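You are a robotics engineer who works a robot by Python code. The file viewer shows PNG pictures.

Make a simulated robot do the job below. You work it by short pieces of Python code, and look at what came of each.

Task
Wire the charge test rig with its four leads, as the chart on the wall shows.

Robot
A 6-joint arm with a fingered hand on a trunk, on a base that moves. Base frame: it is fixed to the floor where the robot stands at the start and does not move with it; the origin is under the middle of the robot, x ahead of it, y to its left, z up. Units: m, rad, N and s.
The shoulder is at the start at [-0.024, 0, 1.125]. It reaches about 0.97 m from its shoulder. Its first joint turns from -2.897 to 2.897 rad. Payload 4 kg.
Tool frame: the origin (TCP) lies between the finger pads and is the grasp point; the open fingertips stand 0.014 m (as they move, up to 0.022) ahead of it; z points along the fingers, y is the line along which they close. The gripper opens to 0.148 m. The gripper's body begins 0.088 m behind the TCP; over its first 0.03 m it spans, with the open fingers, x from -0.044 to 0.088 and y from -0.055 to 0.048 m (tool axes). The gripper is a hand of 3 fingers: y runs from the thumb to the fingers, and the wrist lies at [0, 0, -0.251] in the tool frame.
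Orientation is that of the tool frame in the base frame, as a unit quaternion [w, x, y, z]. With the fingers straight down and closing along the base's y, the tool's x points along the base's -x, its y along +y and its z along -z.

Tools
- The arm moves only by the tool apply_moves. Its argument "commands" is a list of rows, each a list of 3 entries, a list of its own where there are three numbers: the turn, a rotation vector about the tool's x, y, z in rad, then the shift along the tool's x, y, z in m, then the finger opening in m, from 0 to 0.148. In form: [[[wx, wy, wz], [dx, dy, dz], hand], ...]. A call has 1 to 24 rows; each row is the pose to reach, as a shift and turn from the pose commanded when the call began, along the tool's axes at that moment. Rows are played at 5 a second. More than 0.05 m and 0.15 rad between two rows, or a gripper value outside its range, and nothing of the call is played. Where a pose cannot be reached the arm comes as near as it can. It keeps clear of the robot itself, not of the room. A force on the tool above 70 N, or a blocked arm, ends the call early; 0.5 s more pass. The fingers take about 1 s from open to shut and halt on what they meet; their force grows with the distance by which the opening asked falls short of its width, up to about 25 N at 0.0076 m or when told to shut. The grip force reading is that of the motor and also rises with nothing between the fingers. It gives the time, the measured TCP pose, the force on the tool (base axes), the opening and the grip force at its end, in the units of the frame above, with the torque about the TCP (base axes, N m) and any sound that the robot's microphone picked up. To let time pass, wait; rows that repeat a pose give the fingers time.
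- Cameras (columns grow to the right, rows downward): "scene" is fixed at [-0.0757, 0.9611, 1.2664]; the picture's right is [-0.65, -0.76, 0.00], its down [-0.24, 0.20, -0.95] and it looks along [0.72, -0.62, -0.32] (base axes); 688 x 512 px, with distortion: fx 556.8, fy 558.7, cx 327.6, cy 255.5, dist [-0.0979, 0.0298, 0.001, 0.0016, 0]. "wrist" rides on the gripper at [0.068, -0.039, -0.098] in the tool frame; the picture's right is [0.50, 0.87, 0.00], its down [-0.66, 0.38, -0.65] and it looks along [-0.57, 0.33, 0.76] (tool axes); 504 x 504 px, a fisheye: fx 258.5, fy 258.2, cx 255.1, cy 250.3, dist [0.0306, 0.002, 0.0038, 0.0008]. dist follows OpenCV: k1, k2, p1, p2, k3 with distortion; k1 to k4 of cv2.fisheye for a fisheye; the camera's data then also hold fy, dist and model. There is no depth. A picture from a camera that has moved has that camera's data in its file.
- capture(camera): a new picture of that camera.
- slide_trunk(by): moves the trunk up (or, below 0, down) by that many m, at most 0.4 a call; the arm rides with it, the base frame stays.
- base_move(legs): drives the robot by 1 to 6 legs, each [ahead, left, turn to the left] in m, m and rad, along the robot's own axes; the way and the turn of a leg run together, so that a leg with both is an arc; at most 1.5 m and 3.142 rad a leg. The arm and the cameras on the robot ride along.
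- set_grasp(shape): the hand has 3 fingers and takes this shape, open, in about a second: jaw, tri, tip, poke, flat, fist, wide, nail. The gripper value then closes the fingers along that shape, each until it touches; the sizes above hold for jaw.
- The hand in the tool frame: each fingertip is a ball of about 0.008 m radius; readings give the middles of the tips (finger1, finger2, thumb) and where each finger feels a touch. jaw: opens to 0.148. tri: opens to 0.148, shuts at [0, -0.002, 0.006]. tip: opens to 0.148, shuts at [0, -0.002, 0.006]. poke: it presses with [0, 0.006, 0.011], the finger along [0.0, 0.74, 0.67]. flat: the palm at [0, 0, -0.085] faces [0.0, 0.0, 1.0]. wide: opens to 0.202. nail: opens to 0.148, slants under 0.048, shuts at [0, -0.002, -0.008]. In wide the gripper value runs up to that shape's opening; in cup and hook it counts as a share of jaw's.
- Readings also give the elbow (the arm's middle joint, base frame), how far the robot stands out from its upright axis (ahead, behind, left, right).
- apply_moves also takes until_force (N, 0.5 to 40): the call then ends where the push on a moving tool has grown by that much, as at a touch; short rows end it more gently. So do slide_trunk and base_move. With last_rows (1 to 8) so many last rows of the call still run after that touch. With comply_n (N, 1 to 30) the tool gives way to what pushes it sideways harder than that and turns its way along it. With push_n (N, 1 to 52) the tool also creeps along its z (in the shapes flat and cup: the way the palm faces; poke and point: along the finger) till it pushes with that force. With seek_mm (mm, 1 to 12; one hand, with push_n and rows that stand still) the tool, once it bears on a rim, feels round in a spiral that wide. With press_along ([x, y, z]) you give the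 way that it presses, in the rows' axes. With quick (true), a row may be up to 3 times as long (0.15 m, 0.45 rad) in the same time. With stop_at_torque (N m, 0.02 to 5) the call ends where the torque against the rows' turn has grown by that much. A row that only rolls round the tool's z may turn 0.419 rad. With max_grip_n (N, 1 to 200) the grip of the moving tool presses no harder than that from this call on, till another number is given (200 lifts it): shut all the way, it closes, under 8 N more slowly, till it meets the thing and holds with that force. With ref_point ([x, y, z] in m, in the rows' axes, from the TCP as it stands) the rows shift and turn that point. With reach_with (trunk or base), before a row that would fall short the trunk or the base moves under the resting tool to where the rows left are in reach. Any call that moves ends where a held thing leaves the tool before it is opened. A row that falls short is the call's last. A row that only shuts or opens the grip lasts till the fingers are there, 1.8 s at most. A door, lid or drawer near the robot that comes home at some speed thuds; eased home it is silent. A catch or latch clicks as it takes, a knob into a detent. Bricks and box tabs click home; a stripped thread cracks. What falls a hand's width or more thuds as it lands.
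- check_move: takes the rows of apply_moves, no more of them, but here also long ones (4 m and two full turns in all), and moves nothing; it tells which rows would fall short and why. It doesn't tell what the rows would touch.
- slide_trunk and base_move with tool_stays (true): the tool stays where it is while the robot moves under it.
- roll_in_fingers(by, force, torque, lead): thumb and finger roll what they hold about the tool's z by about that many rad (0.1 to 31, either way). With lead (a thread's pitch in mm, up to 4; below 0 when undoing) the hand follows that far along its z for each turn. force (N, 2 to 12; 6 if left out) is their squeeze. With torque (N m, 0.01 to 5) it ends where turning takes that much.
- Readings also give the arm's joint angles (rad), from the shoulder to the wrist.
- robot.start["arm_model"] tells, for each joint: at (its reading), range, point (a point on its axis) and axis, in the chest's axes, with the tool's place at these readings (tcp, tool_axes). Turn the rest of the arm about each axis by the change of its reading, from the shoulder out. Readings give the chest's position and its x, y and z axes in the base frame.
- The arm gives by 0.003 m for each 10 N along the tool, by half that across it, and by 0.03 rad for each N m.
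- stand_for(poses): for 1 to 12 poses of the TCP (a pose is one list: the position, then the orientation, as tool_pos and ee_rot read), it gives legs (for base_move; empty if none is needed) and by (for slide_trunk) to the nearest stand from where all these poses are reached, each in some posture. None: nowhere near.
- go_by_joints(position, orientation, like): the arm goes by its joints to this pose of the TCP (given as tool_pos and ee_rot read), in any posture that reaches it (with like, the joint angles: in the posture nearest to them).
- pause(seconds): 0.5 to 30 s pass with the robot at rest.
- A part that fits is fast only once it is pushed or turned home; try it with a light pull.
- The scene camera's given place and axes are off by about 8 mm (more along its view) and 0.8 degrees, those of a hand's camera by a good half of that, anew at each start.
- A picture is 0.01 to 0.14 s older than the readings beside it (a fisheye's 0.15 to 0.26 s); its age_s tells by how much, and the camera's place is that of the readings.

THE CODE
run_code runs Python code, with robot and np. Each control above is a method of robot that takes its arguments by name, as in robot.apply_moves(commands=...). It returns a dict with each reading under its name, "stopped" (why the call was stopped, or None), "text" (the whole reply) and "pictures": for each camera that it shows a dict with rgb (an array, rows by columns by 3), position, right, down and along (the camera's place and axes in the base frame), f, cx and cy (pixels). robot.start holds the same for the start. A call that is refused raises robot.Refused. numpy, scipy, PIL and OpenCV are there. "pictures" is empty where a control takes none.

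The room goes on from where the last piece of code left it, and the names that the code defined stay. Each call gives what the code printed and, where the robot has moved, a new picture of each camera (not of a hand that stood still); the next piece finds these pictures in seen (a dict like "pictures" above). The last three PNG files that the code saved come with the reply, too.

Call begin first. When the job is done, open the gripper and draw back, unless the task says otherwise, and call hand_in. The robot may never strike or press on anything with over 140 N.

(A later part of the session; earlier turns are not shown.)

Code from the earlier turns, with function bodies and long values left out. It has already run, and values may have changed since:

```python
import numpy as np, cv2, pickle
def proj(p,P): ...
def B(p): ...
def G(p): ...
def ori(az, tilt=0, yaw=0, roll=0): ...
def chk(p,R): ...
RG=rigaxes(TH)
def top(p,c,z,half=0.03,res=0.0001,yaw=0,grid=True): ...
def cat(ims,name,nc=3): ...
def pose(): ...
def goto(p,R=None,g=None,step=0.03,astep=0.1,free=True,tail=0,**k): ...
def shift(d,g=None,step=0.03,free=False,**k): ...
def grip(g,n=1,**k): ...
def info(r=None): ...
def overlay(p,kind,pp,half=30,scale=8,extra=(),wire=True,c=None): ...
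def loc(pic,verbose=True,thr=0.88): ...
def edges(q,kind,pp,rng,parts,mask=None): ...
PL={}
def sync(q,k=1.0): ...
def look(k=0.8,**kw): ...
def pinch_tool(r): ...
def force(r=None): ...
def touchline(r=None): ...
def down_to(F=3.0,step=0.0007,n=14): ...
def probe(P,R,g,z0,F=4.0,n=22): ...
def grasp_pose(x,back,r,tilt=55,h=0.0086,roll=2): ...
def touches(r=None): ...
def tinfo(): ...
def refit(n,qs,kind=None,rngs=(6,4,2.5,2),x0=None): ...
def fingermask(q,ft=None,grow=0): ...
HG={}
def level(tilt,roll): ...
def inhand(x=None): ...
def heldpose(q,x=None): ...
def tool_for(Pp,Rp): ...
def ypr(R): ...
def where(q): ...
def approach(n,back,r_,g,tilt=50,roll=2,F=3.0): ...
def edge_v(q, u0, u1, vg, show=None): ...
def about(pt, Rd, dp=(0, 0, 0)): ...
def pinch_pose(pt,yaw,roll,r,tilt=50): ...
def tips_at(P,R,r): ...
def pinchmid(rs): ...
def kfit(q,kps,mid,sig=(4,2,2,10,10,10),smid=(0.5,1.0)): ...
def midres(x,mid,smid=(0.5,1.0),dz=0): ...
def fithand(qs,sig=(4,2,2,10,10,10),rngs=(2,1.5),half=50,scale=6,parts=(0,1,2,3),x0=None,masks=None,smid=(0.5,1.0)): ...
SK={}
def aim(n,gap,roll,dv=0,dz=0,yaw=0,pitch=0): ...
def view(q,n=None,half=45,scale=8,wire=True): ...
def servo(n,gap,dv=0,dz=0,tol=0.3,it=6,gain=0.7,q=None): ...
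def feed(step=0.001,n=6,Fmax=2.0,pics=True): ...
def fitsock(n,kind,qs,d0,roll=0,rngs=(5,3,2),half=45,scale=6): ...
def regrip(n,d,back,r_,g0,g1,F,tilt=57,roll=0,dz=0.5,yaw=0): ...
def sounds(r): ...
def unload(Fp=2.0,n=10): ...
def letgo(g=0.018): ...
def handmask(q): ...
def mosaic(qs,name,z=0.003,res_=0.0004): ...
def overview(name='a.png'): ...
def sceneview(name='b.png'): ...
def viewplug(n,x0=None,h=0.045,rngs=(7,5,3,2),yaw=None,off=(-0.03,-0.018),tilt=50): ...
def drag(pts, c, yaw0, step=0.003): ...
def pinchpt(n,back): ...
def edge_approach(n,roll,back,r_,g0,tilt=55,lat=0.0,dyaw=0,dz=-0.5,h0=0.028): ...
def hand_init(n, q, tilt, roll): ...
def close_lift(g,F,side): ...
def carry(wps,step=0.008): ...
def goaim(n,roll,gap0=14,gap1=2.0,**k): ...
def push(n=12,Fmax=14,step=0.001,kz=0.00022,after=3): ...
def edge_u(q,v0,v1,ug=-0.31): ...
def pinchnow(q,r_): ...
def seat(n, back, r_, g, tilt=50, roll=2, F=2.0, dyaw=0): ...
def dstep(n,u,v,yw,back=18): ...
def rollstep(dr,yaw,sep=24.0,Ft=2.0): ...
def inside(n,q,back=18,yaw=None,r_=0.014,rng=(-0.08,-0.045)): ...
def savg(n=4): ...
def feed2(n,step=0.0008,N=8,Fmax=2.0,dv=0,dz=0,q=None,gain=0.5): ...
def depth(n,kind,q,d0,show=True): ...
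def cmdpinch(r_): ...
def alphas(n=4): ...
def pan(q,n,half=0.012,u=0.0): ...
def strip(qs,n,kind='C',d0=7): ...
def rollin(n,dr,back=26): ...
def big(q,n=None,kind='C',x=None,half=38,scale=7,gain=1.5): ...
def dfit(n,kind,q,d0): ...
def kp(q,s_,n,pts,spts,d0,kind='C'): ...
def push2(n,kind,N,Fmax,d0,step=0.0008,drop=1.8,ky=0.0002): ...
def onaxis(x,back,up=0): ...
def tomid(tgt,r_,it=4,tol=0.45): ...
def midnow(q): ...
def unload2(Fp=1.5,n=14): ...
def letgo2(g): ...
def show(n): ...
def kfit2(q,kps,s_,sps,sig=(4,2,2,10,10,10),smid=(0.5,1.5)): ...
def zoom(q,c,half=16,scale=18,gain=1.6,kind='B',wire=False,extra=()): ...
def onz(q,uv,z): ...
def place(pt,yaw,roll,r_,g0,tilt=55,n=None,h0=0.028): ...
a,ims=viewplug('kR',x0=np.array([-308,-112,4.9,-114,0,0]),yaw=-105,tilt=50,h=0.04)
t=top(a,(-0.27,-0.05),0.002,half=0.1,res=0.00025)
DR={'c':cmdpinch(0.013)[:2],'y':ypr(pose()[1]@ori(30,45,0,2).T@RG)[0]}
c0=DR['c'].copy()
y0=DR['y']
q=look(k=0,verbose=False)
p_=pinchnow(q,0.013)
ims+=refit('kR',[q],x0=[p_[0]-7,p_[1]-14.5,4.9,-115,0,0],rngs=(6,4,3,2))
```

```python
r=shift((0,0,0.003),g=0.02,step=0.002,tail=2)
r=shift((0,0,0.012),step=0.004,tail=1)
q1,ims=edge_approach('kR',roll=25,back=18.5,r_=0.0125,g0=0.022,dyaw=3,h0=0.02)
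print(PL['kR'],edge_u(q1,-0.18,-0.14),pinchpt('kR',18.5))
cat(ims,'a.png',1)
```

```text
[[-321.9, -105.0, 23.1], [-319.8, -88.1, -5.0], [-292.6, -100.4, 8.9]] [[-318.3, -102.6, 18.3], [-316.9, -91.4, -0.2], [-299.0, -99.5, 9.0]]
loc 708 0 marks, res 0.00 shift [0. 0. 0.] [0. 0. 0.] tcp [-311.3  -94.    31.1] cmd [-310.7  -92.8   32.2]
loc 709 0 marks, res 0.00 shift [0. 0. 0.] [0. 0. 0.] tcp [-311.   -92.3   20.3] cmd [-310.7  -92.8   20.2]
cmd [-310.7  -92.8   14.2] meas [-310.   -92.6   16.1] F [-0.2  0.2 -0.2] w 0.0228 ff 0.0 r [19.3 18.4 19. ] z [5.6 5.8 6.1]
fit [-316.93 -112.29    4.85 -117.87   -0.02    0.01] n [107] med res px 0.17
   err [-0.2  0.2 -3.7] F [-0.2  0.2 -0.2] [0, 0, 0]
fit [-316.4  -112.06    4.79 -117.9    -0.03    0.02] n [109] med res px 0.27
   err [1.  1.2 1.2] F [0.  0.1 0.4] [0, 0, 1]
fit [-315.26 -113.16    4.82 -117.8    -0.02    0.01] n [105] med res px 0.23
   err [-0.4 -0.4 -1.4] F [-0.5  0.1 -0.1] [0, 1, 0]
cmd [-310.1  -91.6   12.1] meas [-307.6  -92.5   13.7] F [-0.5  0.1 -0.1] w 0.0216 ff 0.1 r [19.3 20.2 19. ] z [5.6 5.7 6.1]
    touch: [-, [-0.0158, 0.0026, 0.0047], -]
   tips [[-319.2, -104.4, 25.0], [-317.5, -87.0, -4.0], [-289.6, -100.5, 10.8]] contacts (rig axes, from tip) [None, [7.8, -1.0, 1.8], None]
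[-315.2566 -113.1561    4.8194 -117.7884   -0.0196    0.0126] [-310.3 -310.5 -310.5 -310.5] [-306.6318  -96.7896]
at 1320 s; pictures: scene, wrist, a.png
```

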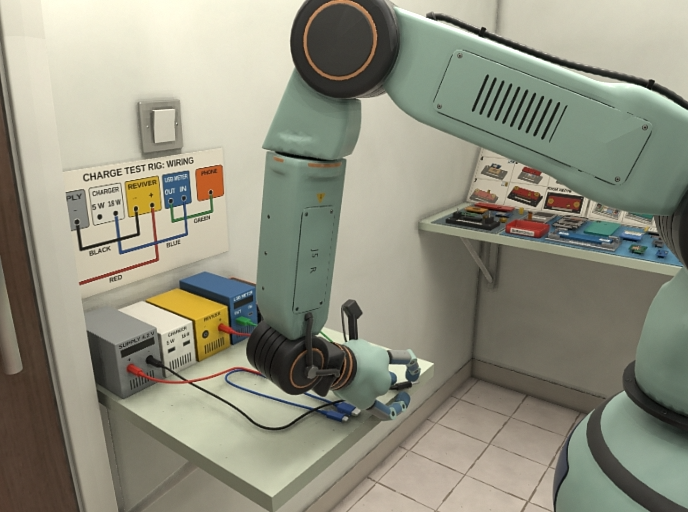

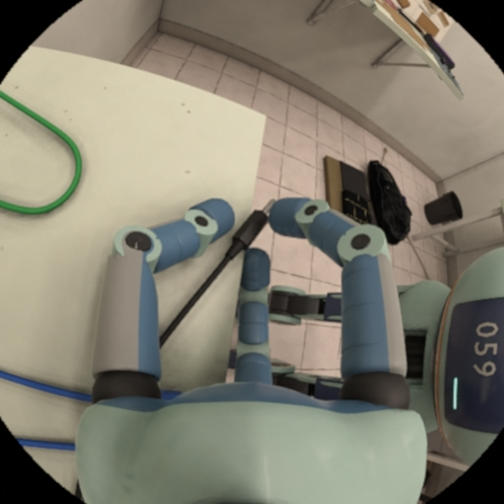

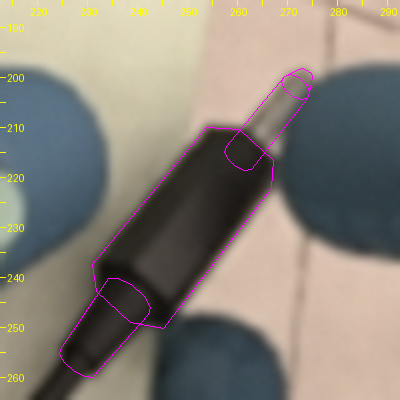

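```python
r=shift((-0.0022,0,-0.0008),step=0.001,tail=3); info(); tinfo()
q1=look(k=0,verbose=False); ims=refit('kR',[q1],rngs=(3,2))
PL['kR'][0]-=1.5
hand_init('kR',q1,55,0)
qa,qb=close_lift(0.007,6,np.array([-1,0]))
cat([view(qa,half=45,scale=6),view(qb,half=45,scale=6)],'a.png',2)
```

```text
cmd [-312.3  -91.6   11.3] meas [-311.2  -92.3   11.4] F [ 0.  -0.2 -0.4] w 0.0237 ff 0.1 r [19.3 18.3 18.6] z [5.6 6.5 5.5]
   tips [[-322.8, -104.2, 22.7], [-319.6, -88.4, -5.6], [-293.4, -99.8, 9.0]] contacts (rig axes, from tip) [None, None, None]
fit [-316.59 -111.72    4.8  -118.1    -0.03    0.01] n [102] med res px 0.21
prior [ 20.2  -0.8  -7.4  -3.4   1.5 -25.1]
cmd [-312.3  -91.6   11.3] meas [-311.3  -92.2   11.5] F [-0.5  0.1  0.1] w 0.0101 ff 4.7 r [ 9.4 12.3 13.7] z [3.8 6.3 5.8]
    touch: [[0.003, 0.0021, 0.0063], [-0.0075, 0.0019, 0.0059], [-0.0028, -0.0078, 0.0055]]
   tips [[-316.7, -99.1, 16.7], [-318.8, -91.5, -0.1], [-298.4, -98.5, 7.7]] contacts (rig axes, from tip) [[2.3, 0.3, -5.8], [5.3, -1.6, 2.1], [-5.7, 2.0, -1.4]]
loc 714 0 marks, res 0.00 shift [0. 0. 0.] [0. 0. 0.] tcp [-312.2  -92.3   11.9] cmd [-312.3  -91.6   11.3]
cmd [-313.3  -91.6   15.3] meas [-311.7  -91.4   16.8] F [0.2 0.3 0.1] w 0.012 ff 4.9 r [ 9.4 11.7 12.7] z [3.8 6.5 5.3]
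    touch: [[0.0034, 0.0015, 0.0073], [-0.0074, 0.0006, 0.0064], [-0.0034, -0.0077, 0.0048]]
   tips [[-317.1, -98.3, 21.9], [-317.9, -91.0, 5.0], [-299.7, -97.7, 14.1]] contacts (rig axes, from tip) [[2.8, -0.8, -6.0], [5.4, -2.0, 2.2], [-4.7, 2.9, -2.7]]
cmd [-286.3  -91.6   29.3] meas [-285.3  -90.6   29.9] F [ 0.2  0.1 -0.2] w 0.0105 ff 5.9 r [ 9.4 11.7 12.7] z [3.8 6.5 5.3]
    touch: [[0.003, 0.0021, 0.0074], [-0.0071, 0.0014, 0.0053], [-0.0034, -0.0082, 0.0055]]
   tips [[-290.7, -97.4, 35.0], [-291.5, -90.2, 18.1], [-273.3, -96.9, 27.2]] contacts (rig axes, from tip) [[2.2, -0.6, -6.4], [4.7, -1.1, 3.0], [-4.3, 2.2, -3.1]]
loc 715 0 marks, res 0.00 shift [0. 0. 0.] [0. 0. 0.] tcp [-286.   -91.7   29.7] cmd [-286.3  -91.6   29.3]
at 1328 s; pictures: scene, wrist, a.png
```

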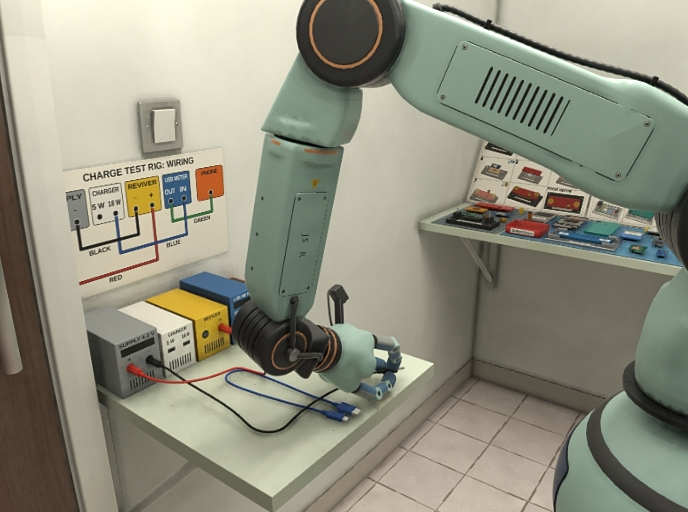

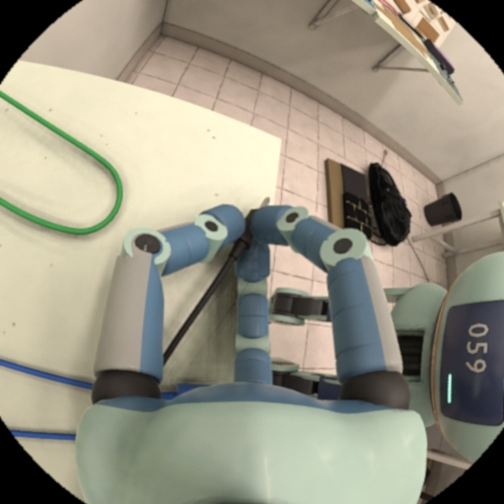

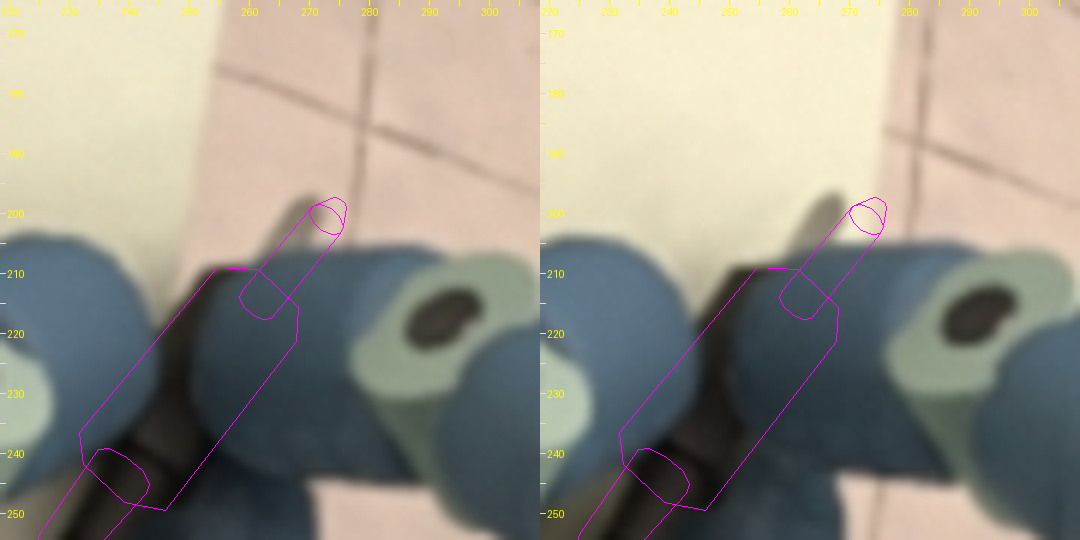

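```python
ok=carry([((-0.272,-0.08,0.06),ori(30,55,-112,20)),
 ((-0.25,-0.05,0.09),ori(30,55,-90,10)),
 ((-0.21,-0.02,0.10),ori(30,55,-60,0)),
 ((-0.17,0.0,0.095),ori(30,55,-30,-8)),
 ((-0.13,0.012,0.085),ori(30,55,-8,-12)),
 ((-0.09,0.016,0.07),ori(30,57,0,-15))])
q=look(); info(); tinfo(); s=savg(4)
cat([zoom(q,(250,228),half=40,scale=9,gain=1.5,wire=True),overlay(s,'B',heldpose(q),half=24,scale=15,wire=False)],'a.png',2)
print(proj(s,heldpose(q)[0]+heldpose(q)[1]@[0.016,0,0]),proj(s,heldpose(q)[0]+heldpose(q)[1]@[-0.0332,0,0]))
```

```text
carry (-0.272, -0.08, 0.06) F [-0.4  0.3  0. ] ff 5.6 [ 9.4 11.7 12.7] [1, 1, 1]
carry (-0.25, -0.05, 0.09) F [-0.4 -1.1  0.9] ff 5.9 [ 9.4 11.7 12.7] [1, 1, 1]
carry (-0.21, -0.02, 0.1) F [ 0.2 -0.   0.4] ff 6.0 [ 9.4 11.7 12.7] [1, 1, 1]
carry (-0.17, 0.0, 0.095) F [-0.1 -0.2  0.8] ff 6.1 [ 9.4 11.7 12.7] [1, 1, 1]
carry (-0.13, 0.012, 0.085) F [-0.1 -0.6  0.4] ff 6.3 [ 9.4 11.5 12.7] [1, 1, 1]
carry (-0.09, 0.016, 0.07) F [0.1 0.1 0. ] ff 4.1 [ 9.4 11.8 12.7] [1, 1, 1]
loc 716 9 marks, res 0.08 shift [-0.08 -0.73  0.35] [ 1.3  0.2 -1.4] tcp [-89.   14.3  69.9] cmd [-89.8  16.1  69.6]
cmd [-89.1  14.6  69.9] meas [-89.5  16.2  68.8] F [0.1 0.1 0. ] w 0.0112 ff 4.1 r [ 9.4 11.9 12.7] z [3.8 6.1 5.3]
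    touch: [[0.003, 0.0008, 0.0076], [-0.0062, 0.0026, 0.006], [-0.0029, -0.0083, 0.0044]]
   tips [[-81.2, 18.0, 74.3], [-86.9, 3.7, 64.7], [-88.4, 24.8, 58.1]] contacts (rig axes, from tip) [[-0.3, -1.5, -7.3], [0.2, 5.6, -0.9], [-1.0, -5.1, 1.5]]
[228.1588 329.9599] [248.8394 341.0105]
at 1341 s; pictures: scene, wrist, a.png
```

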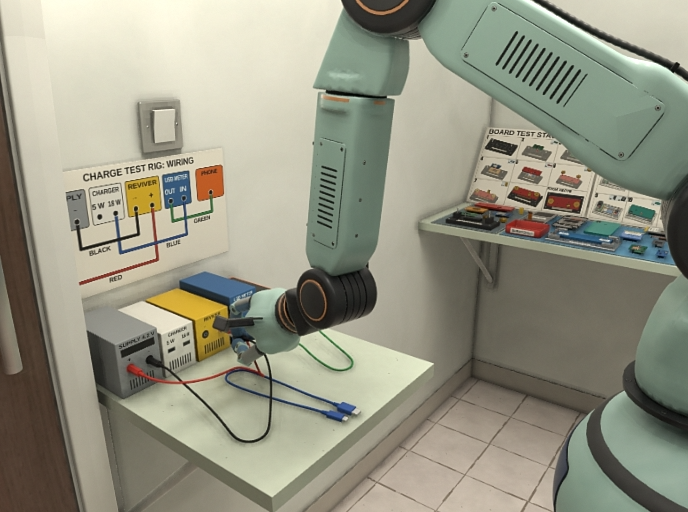

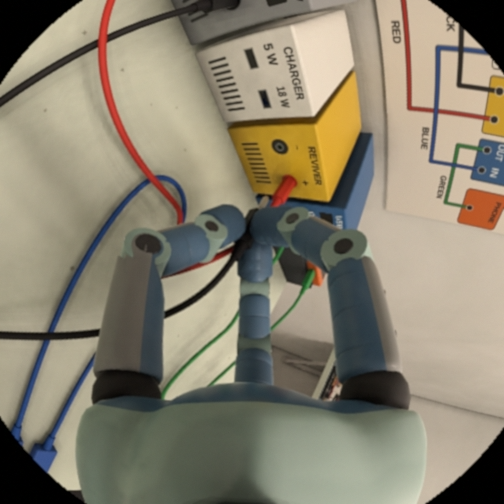

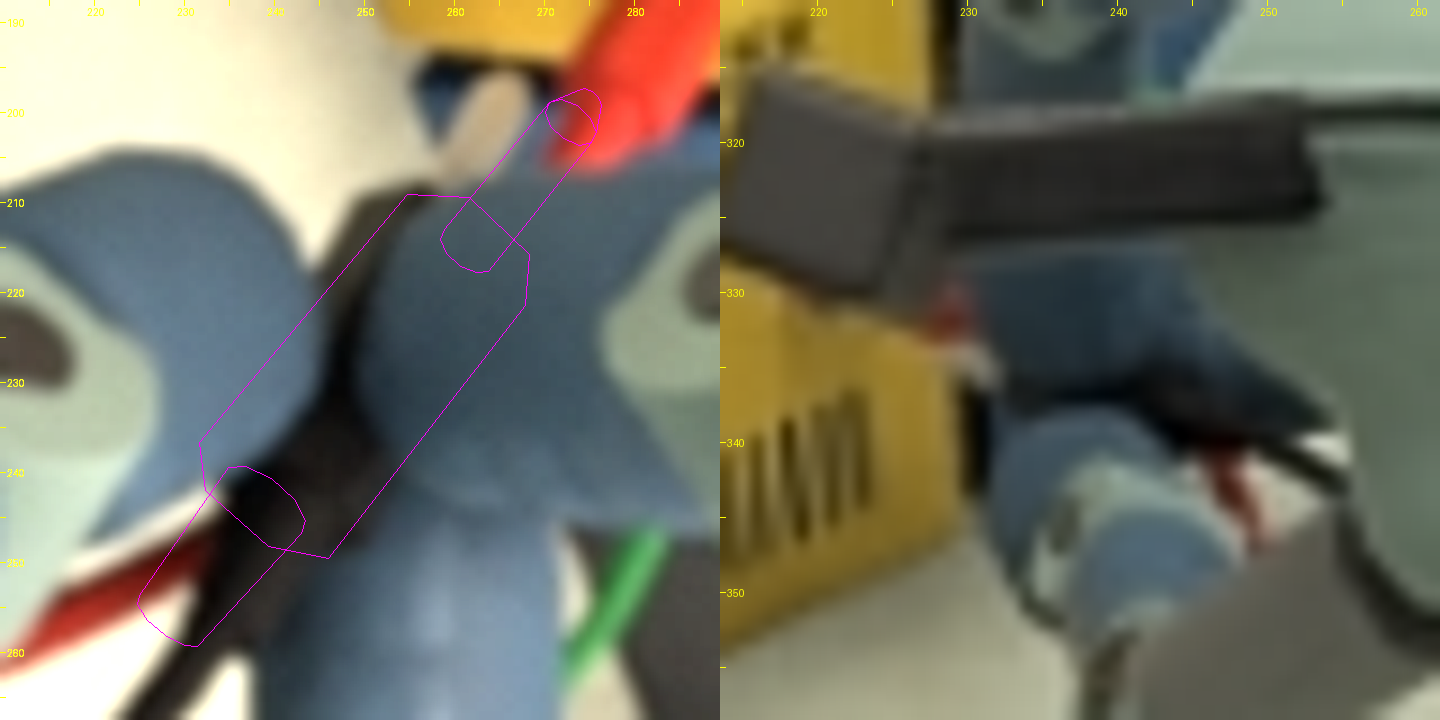

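```python
kfit2(q,[((16,0,0),(266.3,196.8)),((3,0,0),(260.5,207.5)),((-23.2,0,0),(241.5,243.5)),((-33.2,0,0),(234.5,257.5))],s,[((15.5,0,0),(226.8,333.9)),((-33.2,0,0),(248.5,339.8))],smid=(0.7,1.5))
r=grip(0.004,4,max_grip_n=7); info()
P,R=aim('R-',12,-25-17,dz=4); print(chk(P,R).split('\n')[0]); print(tips_at(P,R,0.0125).round(1))
r=goto(P,R,step=0.005,astep=0.04,tail=2,free=False)
q=look(k=0.6); info(); where(q); s=savg(4)
cat([zoom(q,(250,228),half=40,scale=9,gain=1.5,wire=True),overlay(s,'B',heldpose(q),half=24,scale=15,wire=True)],'a.png',2)
```

```text
kfit2 [ 20.74   0.71  -9.82   1.67  -7.96 -25.12] [ 1.4 -3.  -2.1  4.   0.8 -1.3 -0.4 -0.1  1.2 -0.7  0.2 -1.4  0.1  0.7 -1.2  0.5 -0.9  0.   0.2  0.4]
cmd [-89.1  14.6  69.9] meas [-89.6  16.3  68.9] F [-0.1 -0.  -0. ] w 0.0103 ff 5.1 r [ 9.4 11.9 12.7] z [3.8 6.1 5.3]
    touch: [[0.0033, 0.0004, 0.0076], [-0.0061, 0.0019, 0.006], [-0.0028, -0.0077, 0.005]]
every row is in reach
[[-38.9  20.8  63.7]
 [-47.7   5.9  50.8]
 [-47.1  26.6  44.6]]
loc 721 7 marks, res 0.26 shift [-0.35 -0.68  0.16] [-0.   0.4 -0. ] tcp [-51.4  19.4  56.7] cmd [-49.9  18.7  55.6]
cmd [-50.8  19.1  56.3] meas [-50.3  21.5  56.6] F [ 0.  -0.4 -0.2] w 0.0103 ff 5.3 r [ 9.4 11.9 12.7] z [3.8 6.1 5.3]
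    touch: [[0.0021, 0.0009, 0.0066], [-0.0058, 0.0025, 0.0066], [-0.0029, -0.0083, 0.0052]]
   plug shoulder [-29.55  17.54  50.1 ] nose [-13.55  17.58  50.06] yaw/pitch/roll [  0.1  -0.1 -42.2]
at 1344 s; pictures: scene, wrist, a.png
```

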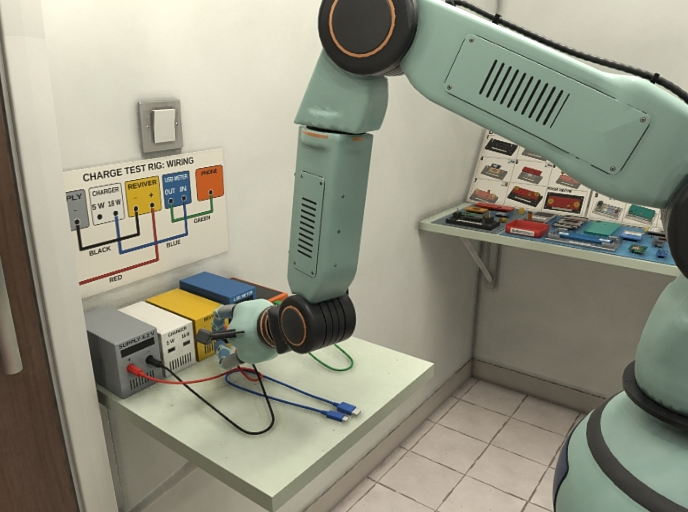

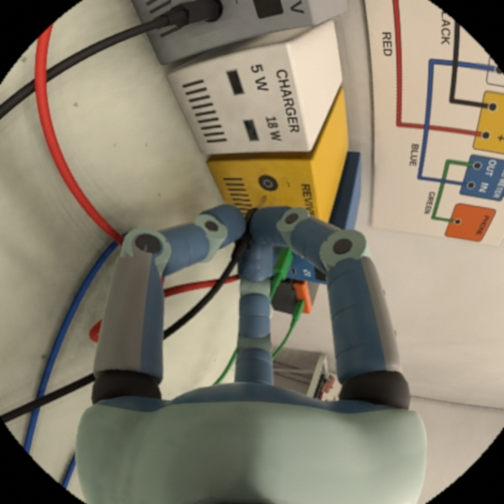

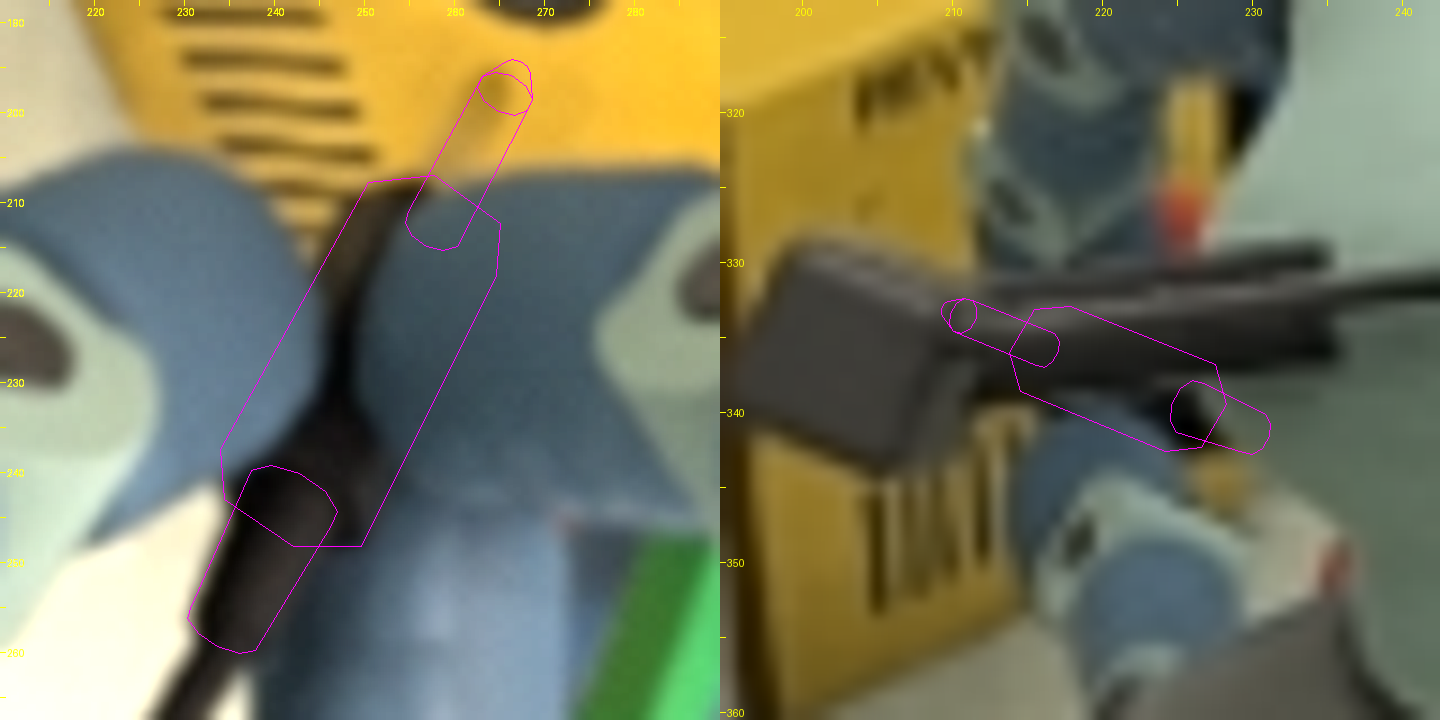

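```python
P,R=aim('R-',5,-50); print(chk(P,R).split('\n')[0])
r=goto(P,R,step=0.003,astep=0.04,tail=2,free=False)
q=servo('R-',1.5,tol=0.35); info()
q=look(k=0)
cat([zoom(q,(250,228),half=40,scale=9,gain=1.5,wire=True),zoom(q,(262,202),half=18,scale=20,extra=[B(SK['R-'])])],'a.png',2)
```

```text
every row is in reach
   err [ 2.98 -1.51  0.4 ] [ -0.1   0.2 -50. ]
   err [ 0.93 -0.57 -0.23] [ -0.1   0.3 -50. ]
   err [ 0.44  0.24 -0.26] [ -0.2   0.2 -50. ]
cmd [-40.2  18.1  51.4] meas [-39.   20.2  50.1] F [-0.4  0.1  0.5] w 0.0103 ff 5.2 r [ 9.4 11.9 12.7] z [3.8 6.1 5.3]
    touch: [[0.0016, 0.0007, 0.0072], [-0.0061, 0.0021, 0.0058], [-0.0037, -0.0078, 0.0053]]
loc 729 7 marks, res 0.34 shift [-0.95  0.26  0.99] [-1.   1.2 -0.1] tcp [-39.8  19.4  51.4] cmd [-40.2  18.1  51.4]
at 1347 s; pictures: scene, wrist, a.png
```

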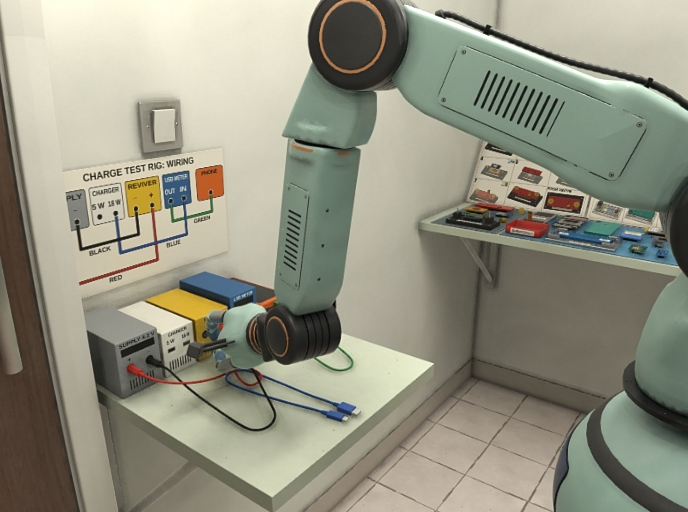

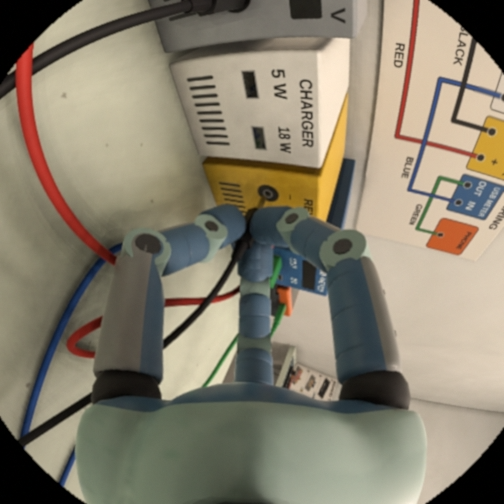

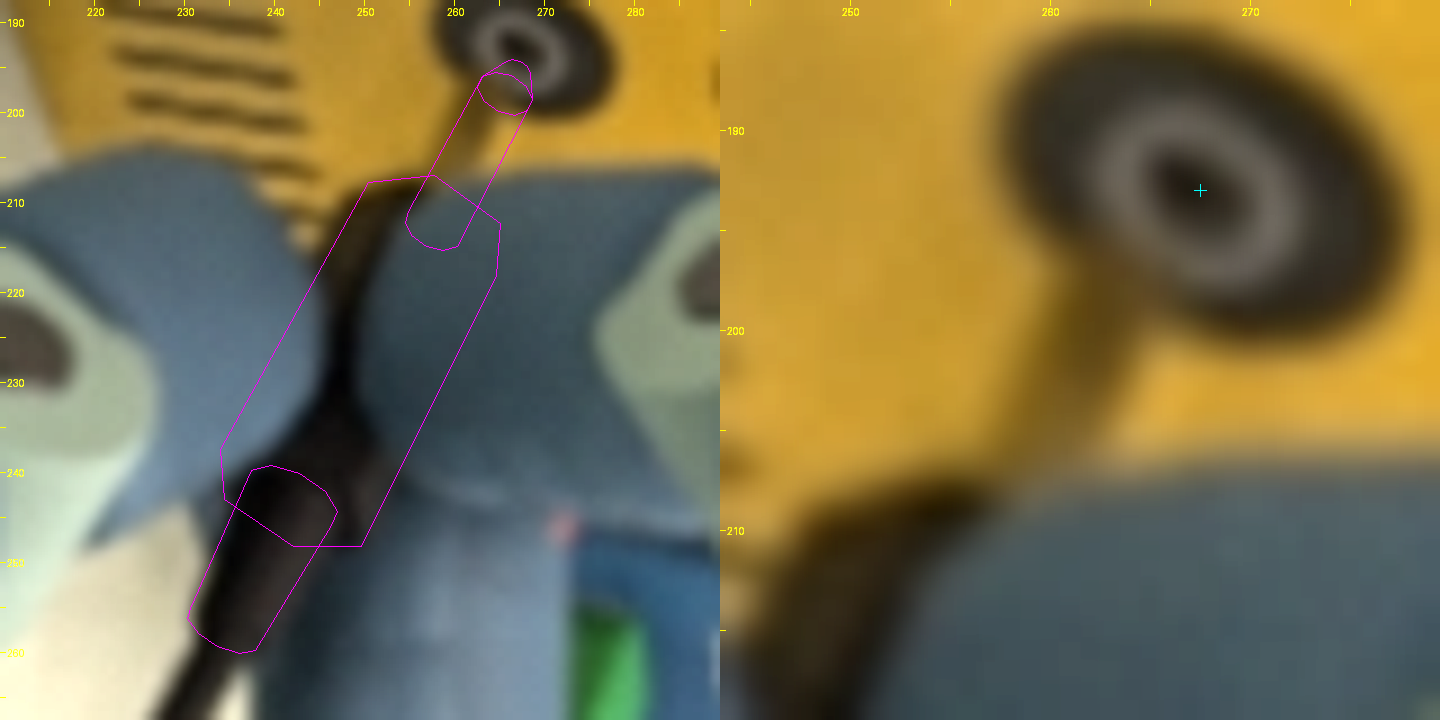

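```python
HG['x0']=HG['x'].copy()
kfit2(q,[((16,0,0),(263.6,196.0)),((3,0,0),(258.2,208.5)),((-23.2,0,0),(242,243.5)),((-33.2,0,0),(235.7,257.5))],s,[],smid=(0.7,1.5),sig=(2,2,2,5,5,5))
where(q)
P,R=aim('R-',3,-50); r=goto(P,R,step=0.002,astep=0.02,tail=2,free=False)
q=servo('R-',1.2,tol=0.35); info()
q=look(k=0)
cat([zoom(q,(250,228),half=40,scale=9,gain=1.5,wire=True),zoom(q,(262,202),half=18,scale=20,extra=[B(SK['R-'])])],'a.png',2)
```

```text
kfit2 [ 20.57   0.92 -10.94   2.56 -11.13 -25.12] [ 0.9 -1.3 -1.3  2.   0.5 -1.1 -0.2  0.4 -0.1  0.1 -0.6  0.2 -0.6  0.   0.1  0.3]
   plug shoulder [-17.87  16.28  44.13] nose [-1.89 16.09 43.27] yaw/pitch/roll [ -0.7  -3.1 -50.2]
   err [ 1.41 -0.06  0.04] [ -0.2   0.  -50.3]
   err [-0.01 -1.62  0.07] [ -0.1   0.  -50.4]
   err [ 0.2   0.19 -0.04] [ -0.2  -0.  -50.3]
cmd [-40.3  18.5  51.2] meas [-38.9  19.7  49.7] F [-0.4  0.4 -0.2] w 0.0103 ff 5.4 r [ 9.4 11.9 12.7] z [3.8 6.1 5.3]
    touch: [[0.0022, 0.0004, 0.0067], [-0.0061, 0.0023, 0.0061], [-0.0028, -0.0081, 0.0049]]
loc 733 8 marks, res 0.29 shift [-0.6   0.45  0.12] [-0.6  2.3 -0.1] tcp [-39.6  19.6  51.2] cmd [-40.3  18.5  51.2]
at 1350 s; pictures: scene, wrist, a.png
```

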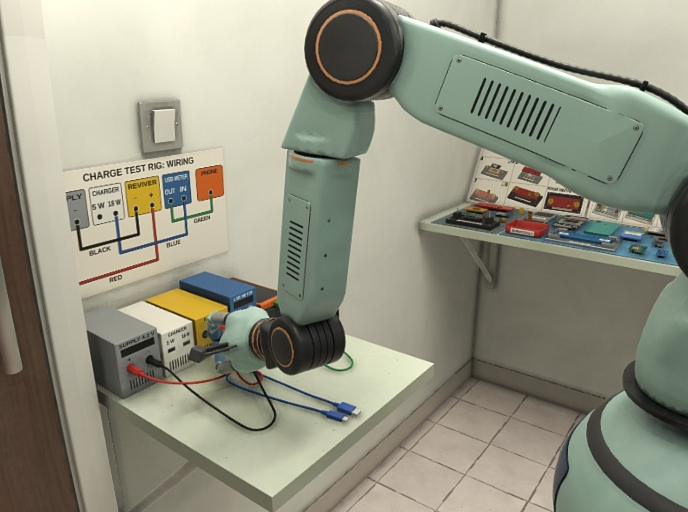

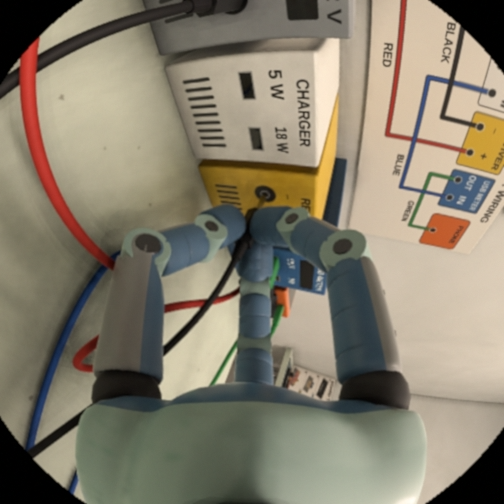

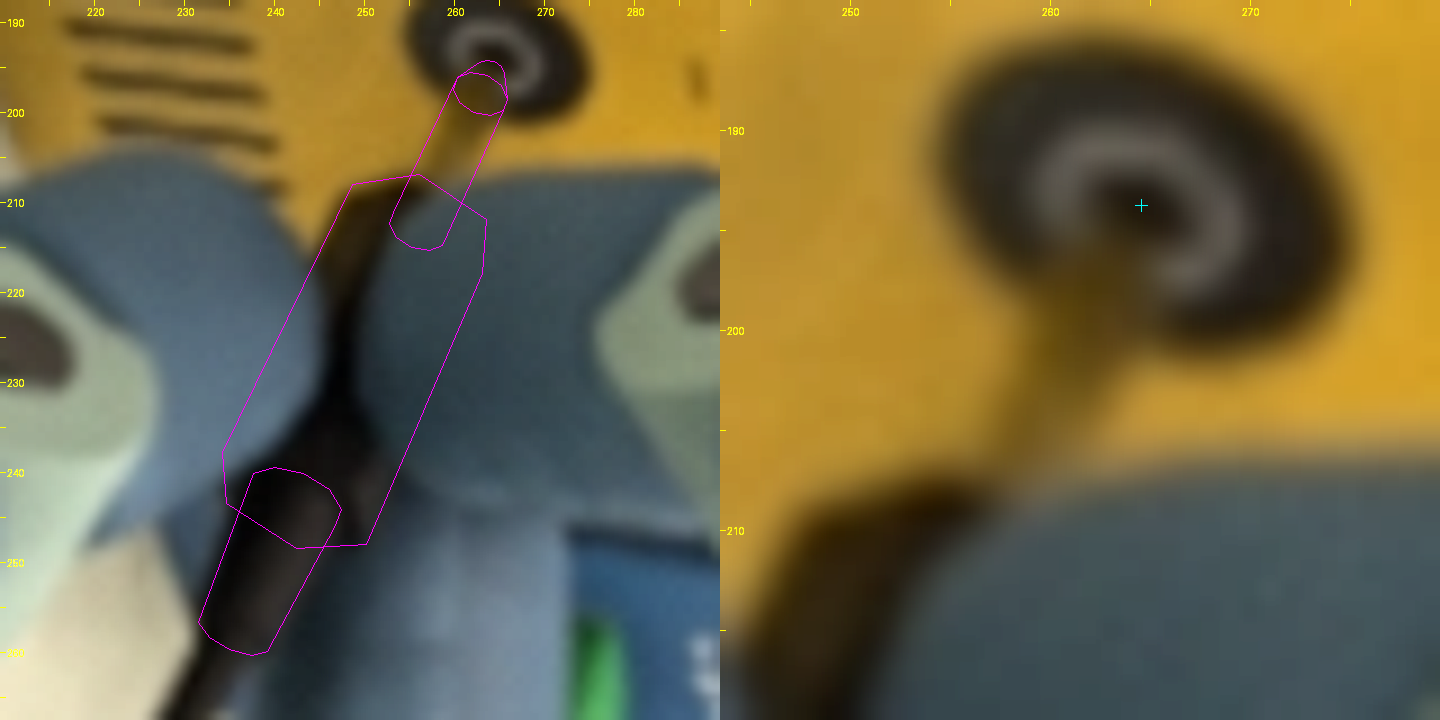

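```python
out=feed(0.001,8,2.0)
q=look(k=0)
cat([zoom(q,(250,228),half=40,scale=9,gain=1.5,wire=True),zoom(q,(262,202),half=18,scale=20)],'a.png',2)
```

```text
nose [-0.  16.6 45. ] F [0.1 0.3 0.1] ff 5.4 r [ 9.4 11.8 12.7] [1, 1, 1] []
nose [ 0.  16.6 45. ] F [-0.   0.3 -0.1] ff 4.8 r [ 9.4 11.8 12.7] [1, 1, 1] []
nose [ 0.6 17.3 45.1] F [-0.2 -0.1  0.1] ff 4.9 r [ 9.4 11.8 12.7] [1, 1, 1] []
nose [ 2.1 17.  45.9] F [-0.1 -0.   0.2] ff 5.3 r [ 9.4 11.8 12.7] [1, 1, 1] []
nose [ 2.9 17.7 46. ] F [-0.6  0.  -0.1] ff 5.1 r [ 9.4 11.8 12.7] [1, 1, 1] []
nose [ 3.7 17.6 46.1] F [-1.   0.3  0.1] ff 4.8 r [ 9.4 11.8 12.7] [1, 1, 1] []
nose [ 4.  16.8 46.1] F [-1.3  0.1  0.3] ff 4.8 r [ 9.4 11.8 12.7] [1, 1, 1] []
nose [ 5.5 17.4 46.4] F [-2.2  0.1  0.1] ff 6.4 r [ 7.5 11.8 12.7] [1, 1, 1] []
loc 742 7 marks, res 0.17 shift [-0.58 -0.36 -0.17] [ 0.1  1.1 -0.8] tcp [-32.8  20.4  52.5] cmd [-32.3  18.5  51.2]
at 1357 s; pictures: scene, wrist, a.png
```

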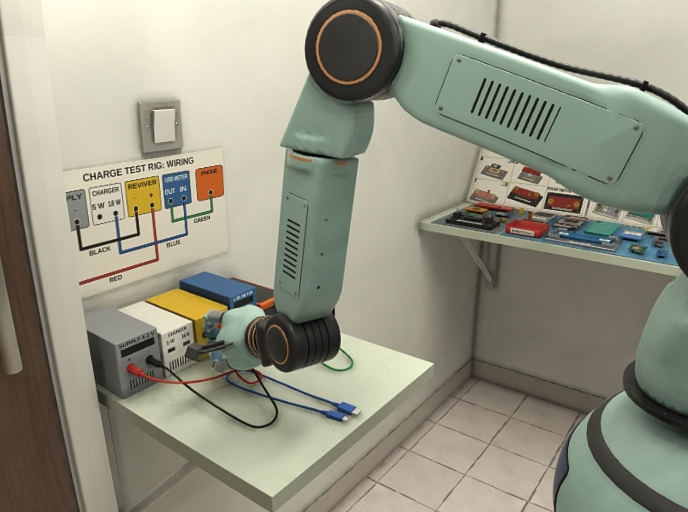

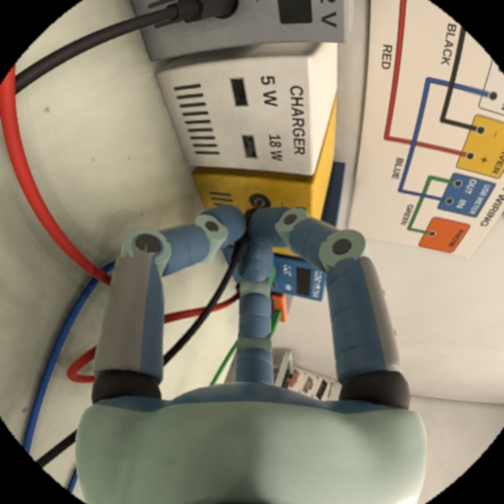

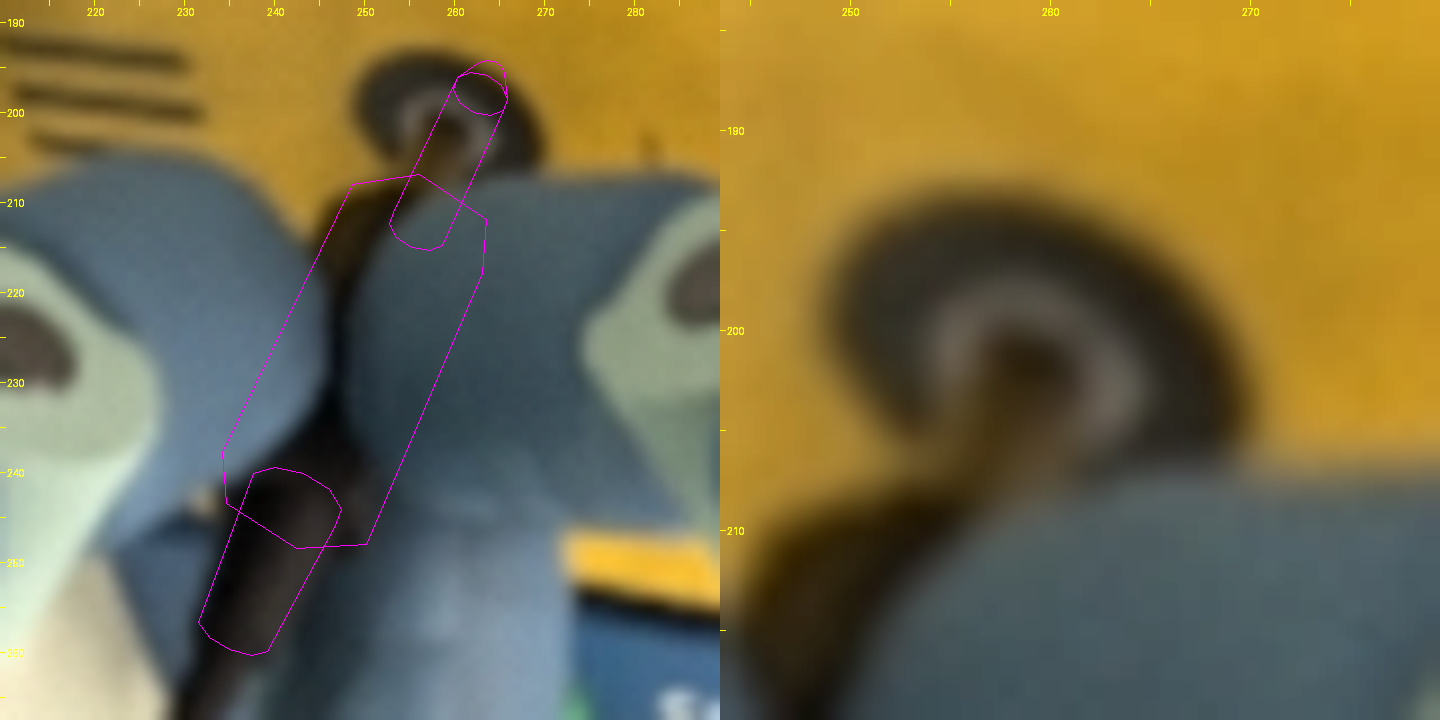

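```python
print(G(np.array(q['position']))*1000)
r=grip(0.003,3,max_grip_n=10); info()
out=push(8,10)
r=grip(0.003,2,max_grip_n=12)
out=push(14,14)
q=look(k=0); tinfo()
cat([zoom(q,(250,228),half=40,scale=9,gain=1.5,wire=True)],'a.png',1)
```

```text
[-108.5435  125.4328   96.0367]
cmd [-32.3  18.5  51.2] meas [-32.2  21.6  52.6] F [-1.8  0.2  0.2] w 0.0094 ff 7.2 r [ 6.  10.7 12.7] z [3.2 4.8 5. ]
    touch: [[0.0021, -0.0005, 0.0053], [-0.0063, 0.002, 0.0053], [-0.0027, -0.0073, 0.0046]]
tcp [-33.   20.4  52.8] F [-3.2  0.2  0.4] ff 9.5 r [ 6.7 10.3 12.5] [1, 1, 1] []
tcp [-32.2  19.7  52.2] F [-3.9  0.6  0.3] ff 9.8 r [ 6.7 10.3 12.5] [1, 1, 1] []
tcp [-30.5  19.6  52.6] F [-2.6  0.3 -0.1] ff 9.8 r [ 6.7 10.3 12.5] [1, 1, 1] []
tcp [-29.2  19.1  52.6] F [-2.7  1.   0.3] ff 9.3 r [ 6.7 10.3 12.5] [1, 1, 1] []
tcp [-28.9  19.3  52.2] F [-3.3  0.6  0.8] ff 9.9 r [ 6.7 10.3 12.5] [1, 1, 1] []
tcp [-28.1  19.4  51.9] F [-4.5  1.   0.9] ff 10.4 r [ 6.7 10.3 12.5] [1, 1, 1] []
tcp [-27.5  19.8  52.4] F [-5.4  1.   0.2] ff 9.7 r [ 6.2 10.3 12.5] [1, 1, 1] []
tcp [-26.9  20.   52.6] F [-6.4  0.4  0.5] ff 10.1 r [ 6.2 10.3 12.5] [1, 1, 1] []
tcp [-26.4  20.5  52.4] F [-7.6  0.2  1.2] ff 12.1 r [ 6.9 10.6 12.3] [1, 1, 1] []
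tcp [-26.   20.4  52.3] F [-8.7  0.8  2.1] ff 12.1 r [ 6.9 10.6 12.3] [1, 1, 1] []
tcp [-24.7  20.9  53.3] F [-9.7  0.4  1.3] ff 12.5 r [ 4.9 10.6 12.3] [1, 1, 1] []
tcp [-24.4  20.9  53.4] F [-9.6  0.3  1.2] ff 12.2 r [ 4.9 10.6 12.3] [1, 1, 1] []
tcp [-22.1  20.7  53.2] F [-8.   0.5  1.2] ff 12.0 r [ 4.9 10.1 12.3] [1, 1, 1] []
tcp [-21.6  20.8  53.4] F [-8.3 -0.1  0.3] ff 11.8 r [ 4.9 10.1 12.3] [1, 1, 1] ['heard: snap']
tcp [-20.2  20.9  53.6] F [-8.8 -0.3 -0.4] ff 11.7 r [ 4.9 10.6 12.3] [1, 1, 1] []
tcp [-20.1  21.1  53.7] F [-9.9 -1.5 -0.2] ff 11.8 r [ 4.9 10.6 12.3] [1, 1, 1] []
tcp [-19.9  20.9  53.9] F [-10.7  -1.   -0.1] ff 11.6 r [ 5.1 10.2 12.3] [1, 1, 1] []
loc 760 9 marks, res 0.31 shift [-0.87  0.04  0.67] [-0.7 -0.2 -1.7] tcp [-19.7  21.1  53.9] cmd [-15.3  19.1  53.1]
   tips [[-14.4, 24.7, 55.9], [-16.9, 11.6, 51.9], [-17.3, 28.7, 41.6]] contacts (rig axes, from tip) [[1.2, -2.6, -5.4], [0.5, 4.9, -1.5], [0.4, -4.0, 1.8]]
at 1374 s; pictures: scene, wrist, a.png
```

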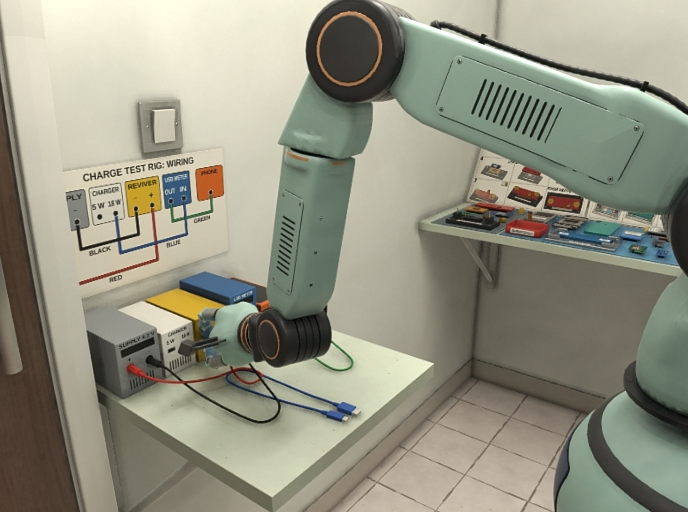

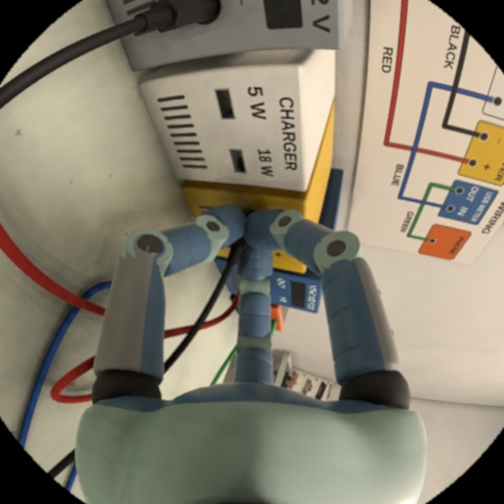

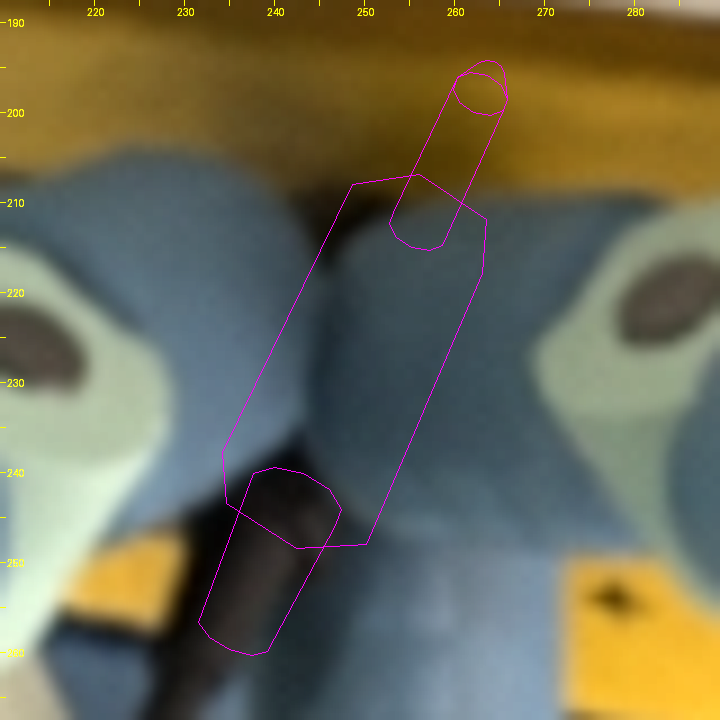

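```python
out=push(1,13)
unload2()
q=look(k=0); info()
q=letgo2(0.018); info()
r=goto(B((-0.085,0.015,0.10)),ori(30,57,0,-5),g=0.02,step=0.01,astep=0.06,tail=2)
q=look()
ims=[]
for n in ('R-','R+'):
    im=fitsock(n,'B',[q],0.5); ims+=im[1] if isinstance(im,tuple) else im
cat(ims,'a.png',2)
```

```text
tcp [-19.8  20.8  53.8] F [-11.2  -0.8  -0. ] ff 12.0 r [ 5.1 10.2 12.3] [1, 1, 1] []
  back [-8.9 -0.8 -0.3] [];  back [-4.9  0.1 -0.5] [];  back [-3.7  0.7 -0.8] [];  back [-2.5  1.  -0.9] [];  back [-0.4 -0.3 -0.6] [];  back [ 2.4 -0.5 -0.3] [];
loc 762 8 marks, res 0.29 shift [-0.97  0.71  0.46] [-0.1  0.4 -1.2] tcp [-21.4  20.9  53.3] cmd [-22.3  18.9  53.1]
cmd [-22.3  18.9  53.1] meas [-21.1  20.8  52.2] F [ 2.4 -0.5 -0.3] w 0.0068 ff 12.2 r [ 5.   9.9 12. ] z [3.9 6.1 6.2]
    touch: [[0.0011, -0.001, 0.006], [-0.0062, 0.0024, 0.0051], [-0.002, -0.0066, 0.0061]]
cmd [-22.3  18.9  53.1] meas [-21.7  21.5  53.2] F [ 1.1 -0.2  0.4] w 0.0119 ff 0.0 r [ 9.5 14.  15.3] z [3.6 5.6 5.6]
cmd [-29.1  20.   55.6] meas [-29.2  22.   56. ] F [0.  0.1 0.2] w 0.0167 ff 0.0 r [15.1 16.6 16.5] z [6.  5.9 5.3]
loc 763 8 marks, res 0.16 shift [-0.86  0.26  0.44] [-1.8 -0.1 -1. ] tcp [-40.6  21.7  72.5] cmd [-41.1  20.   71.6]
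cmd [-40.7  21.3  72.3] meas [-40.   21.8  71.8] F [-0.3 -0.3  0.1] w 0.0173 ff 0.0 r [17.4 17.4 16.5] z [5.8 5.5 5.3]
loc 764 9 marks, res 0.11 shift [-0.58 -0.91  0.28] [ 0.9 -0.5 -2.3] tcp [-84.7  14.6  99.7] cmd [-84.8  15.4  99.7]
fit [ 1.69 16.82 45.04  0.19  0.91 -2.34] n [47] med res px 0.15
fit [  0.75 -17.11  44.92   1.77  -0.05  10.6 ] n [47] med res px 0.44
at 1390 s; pictures: scene, wrist, a.png
```

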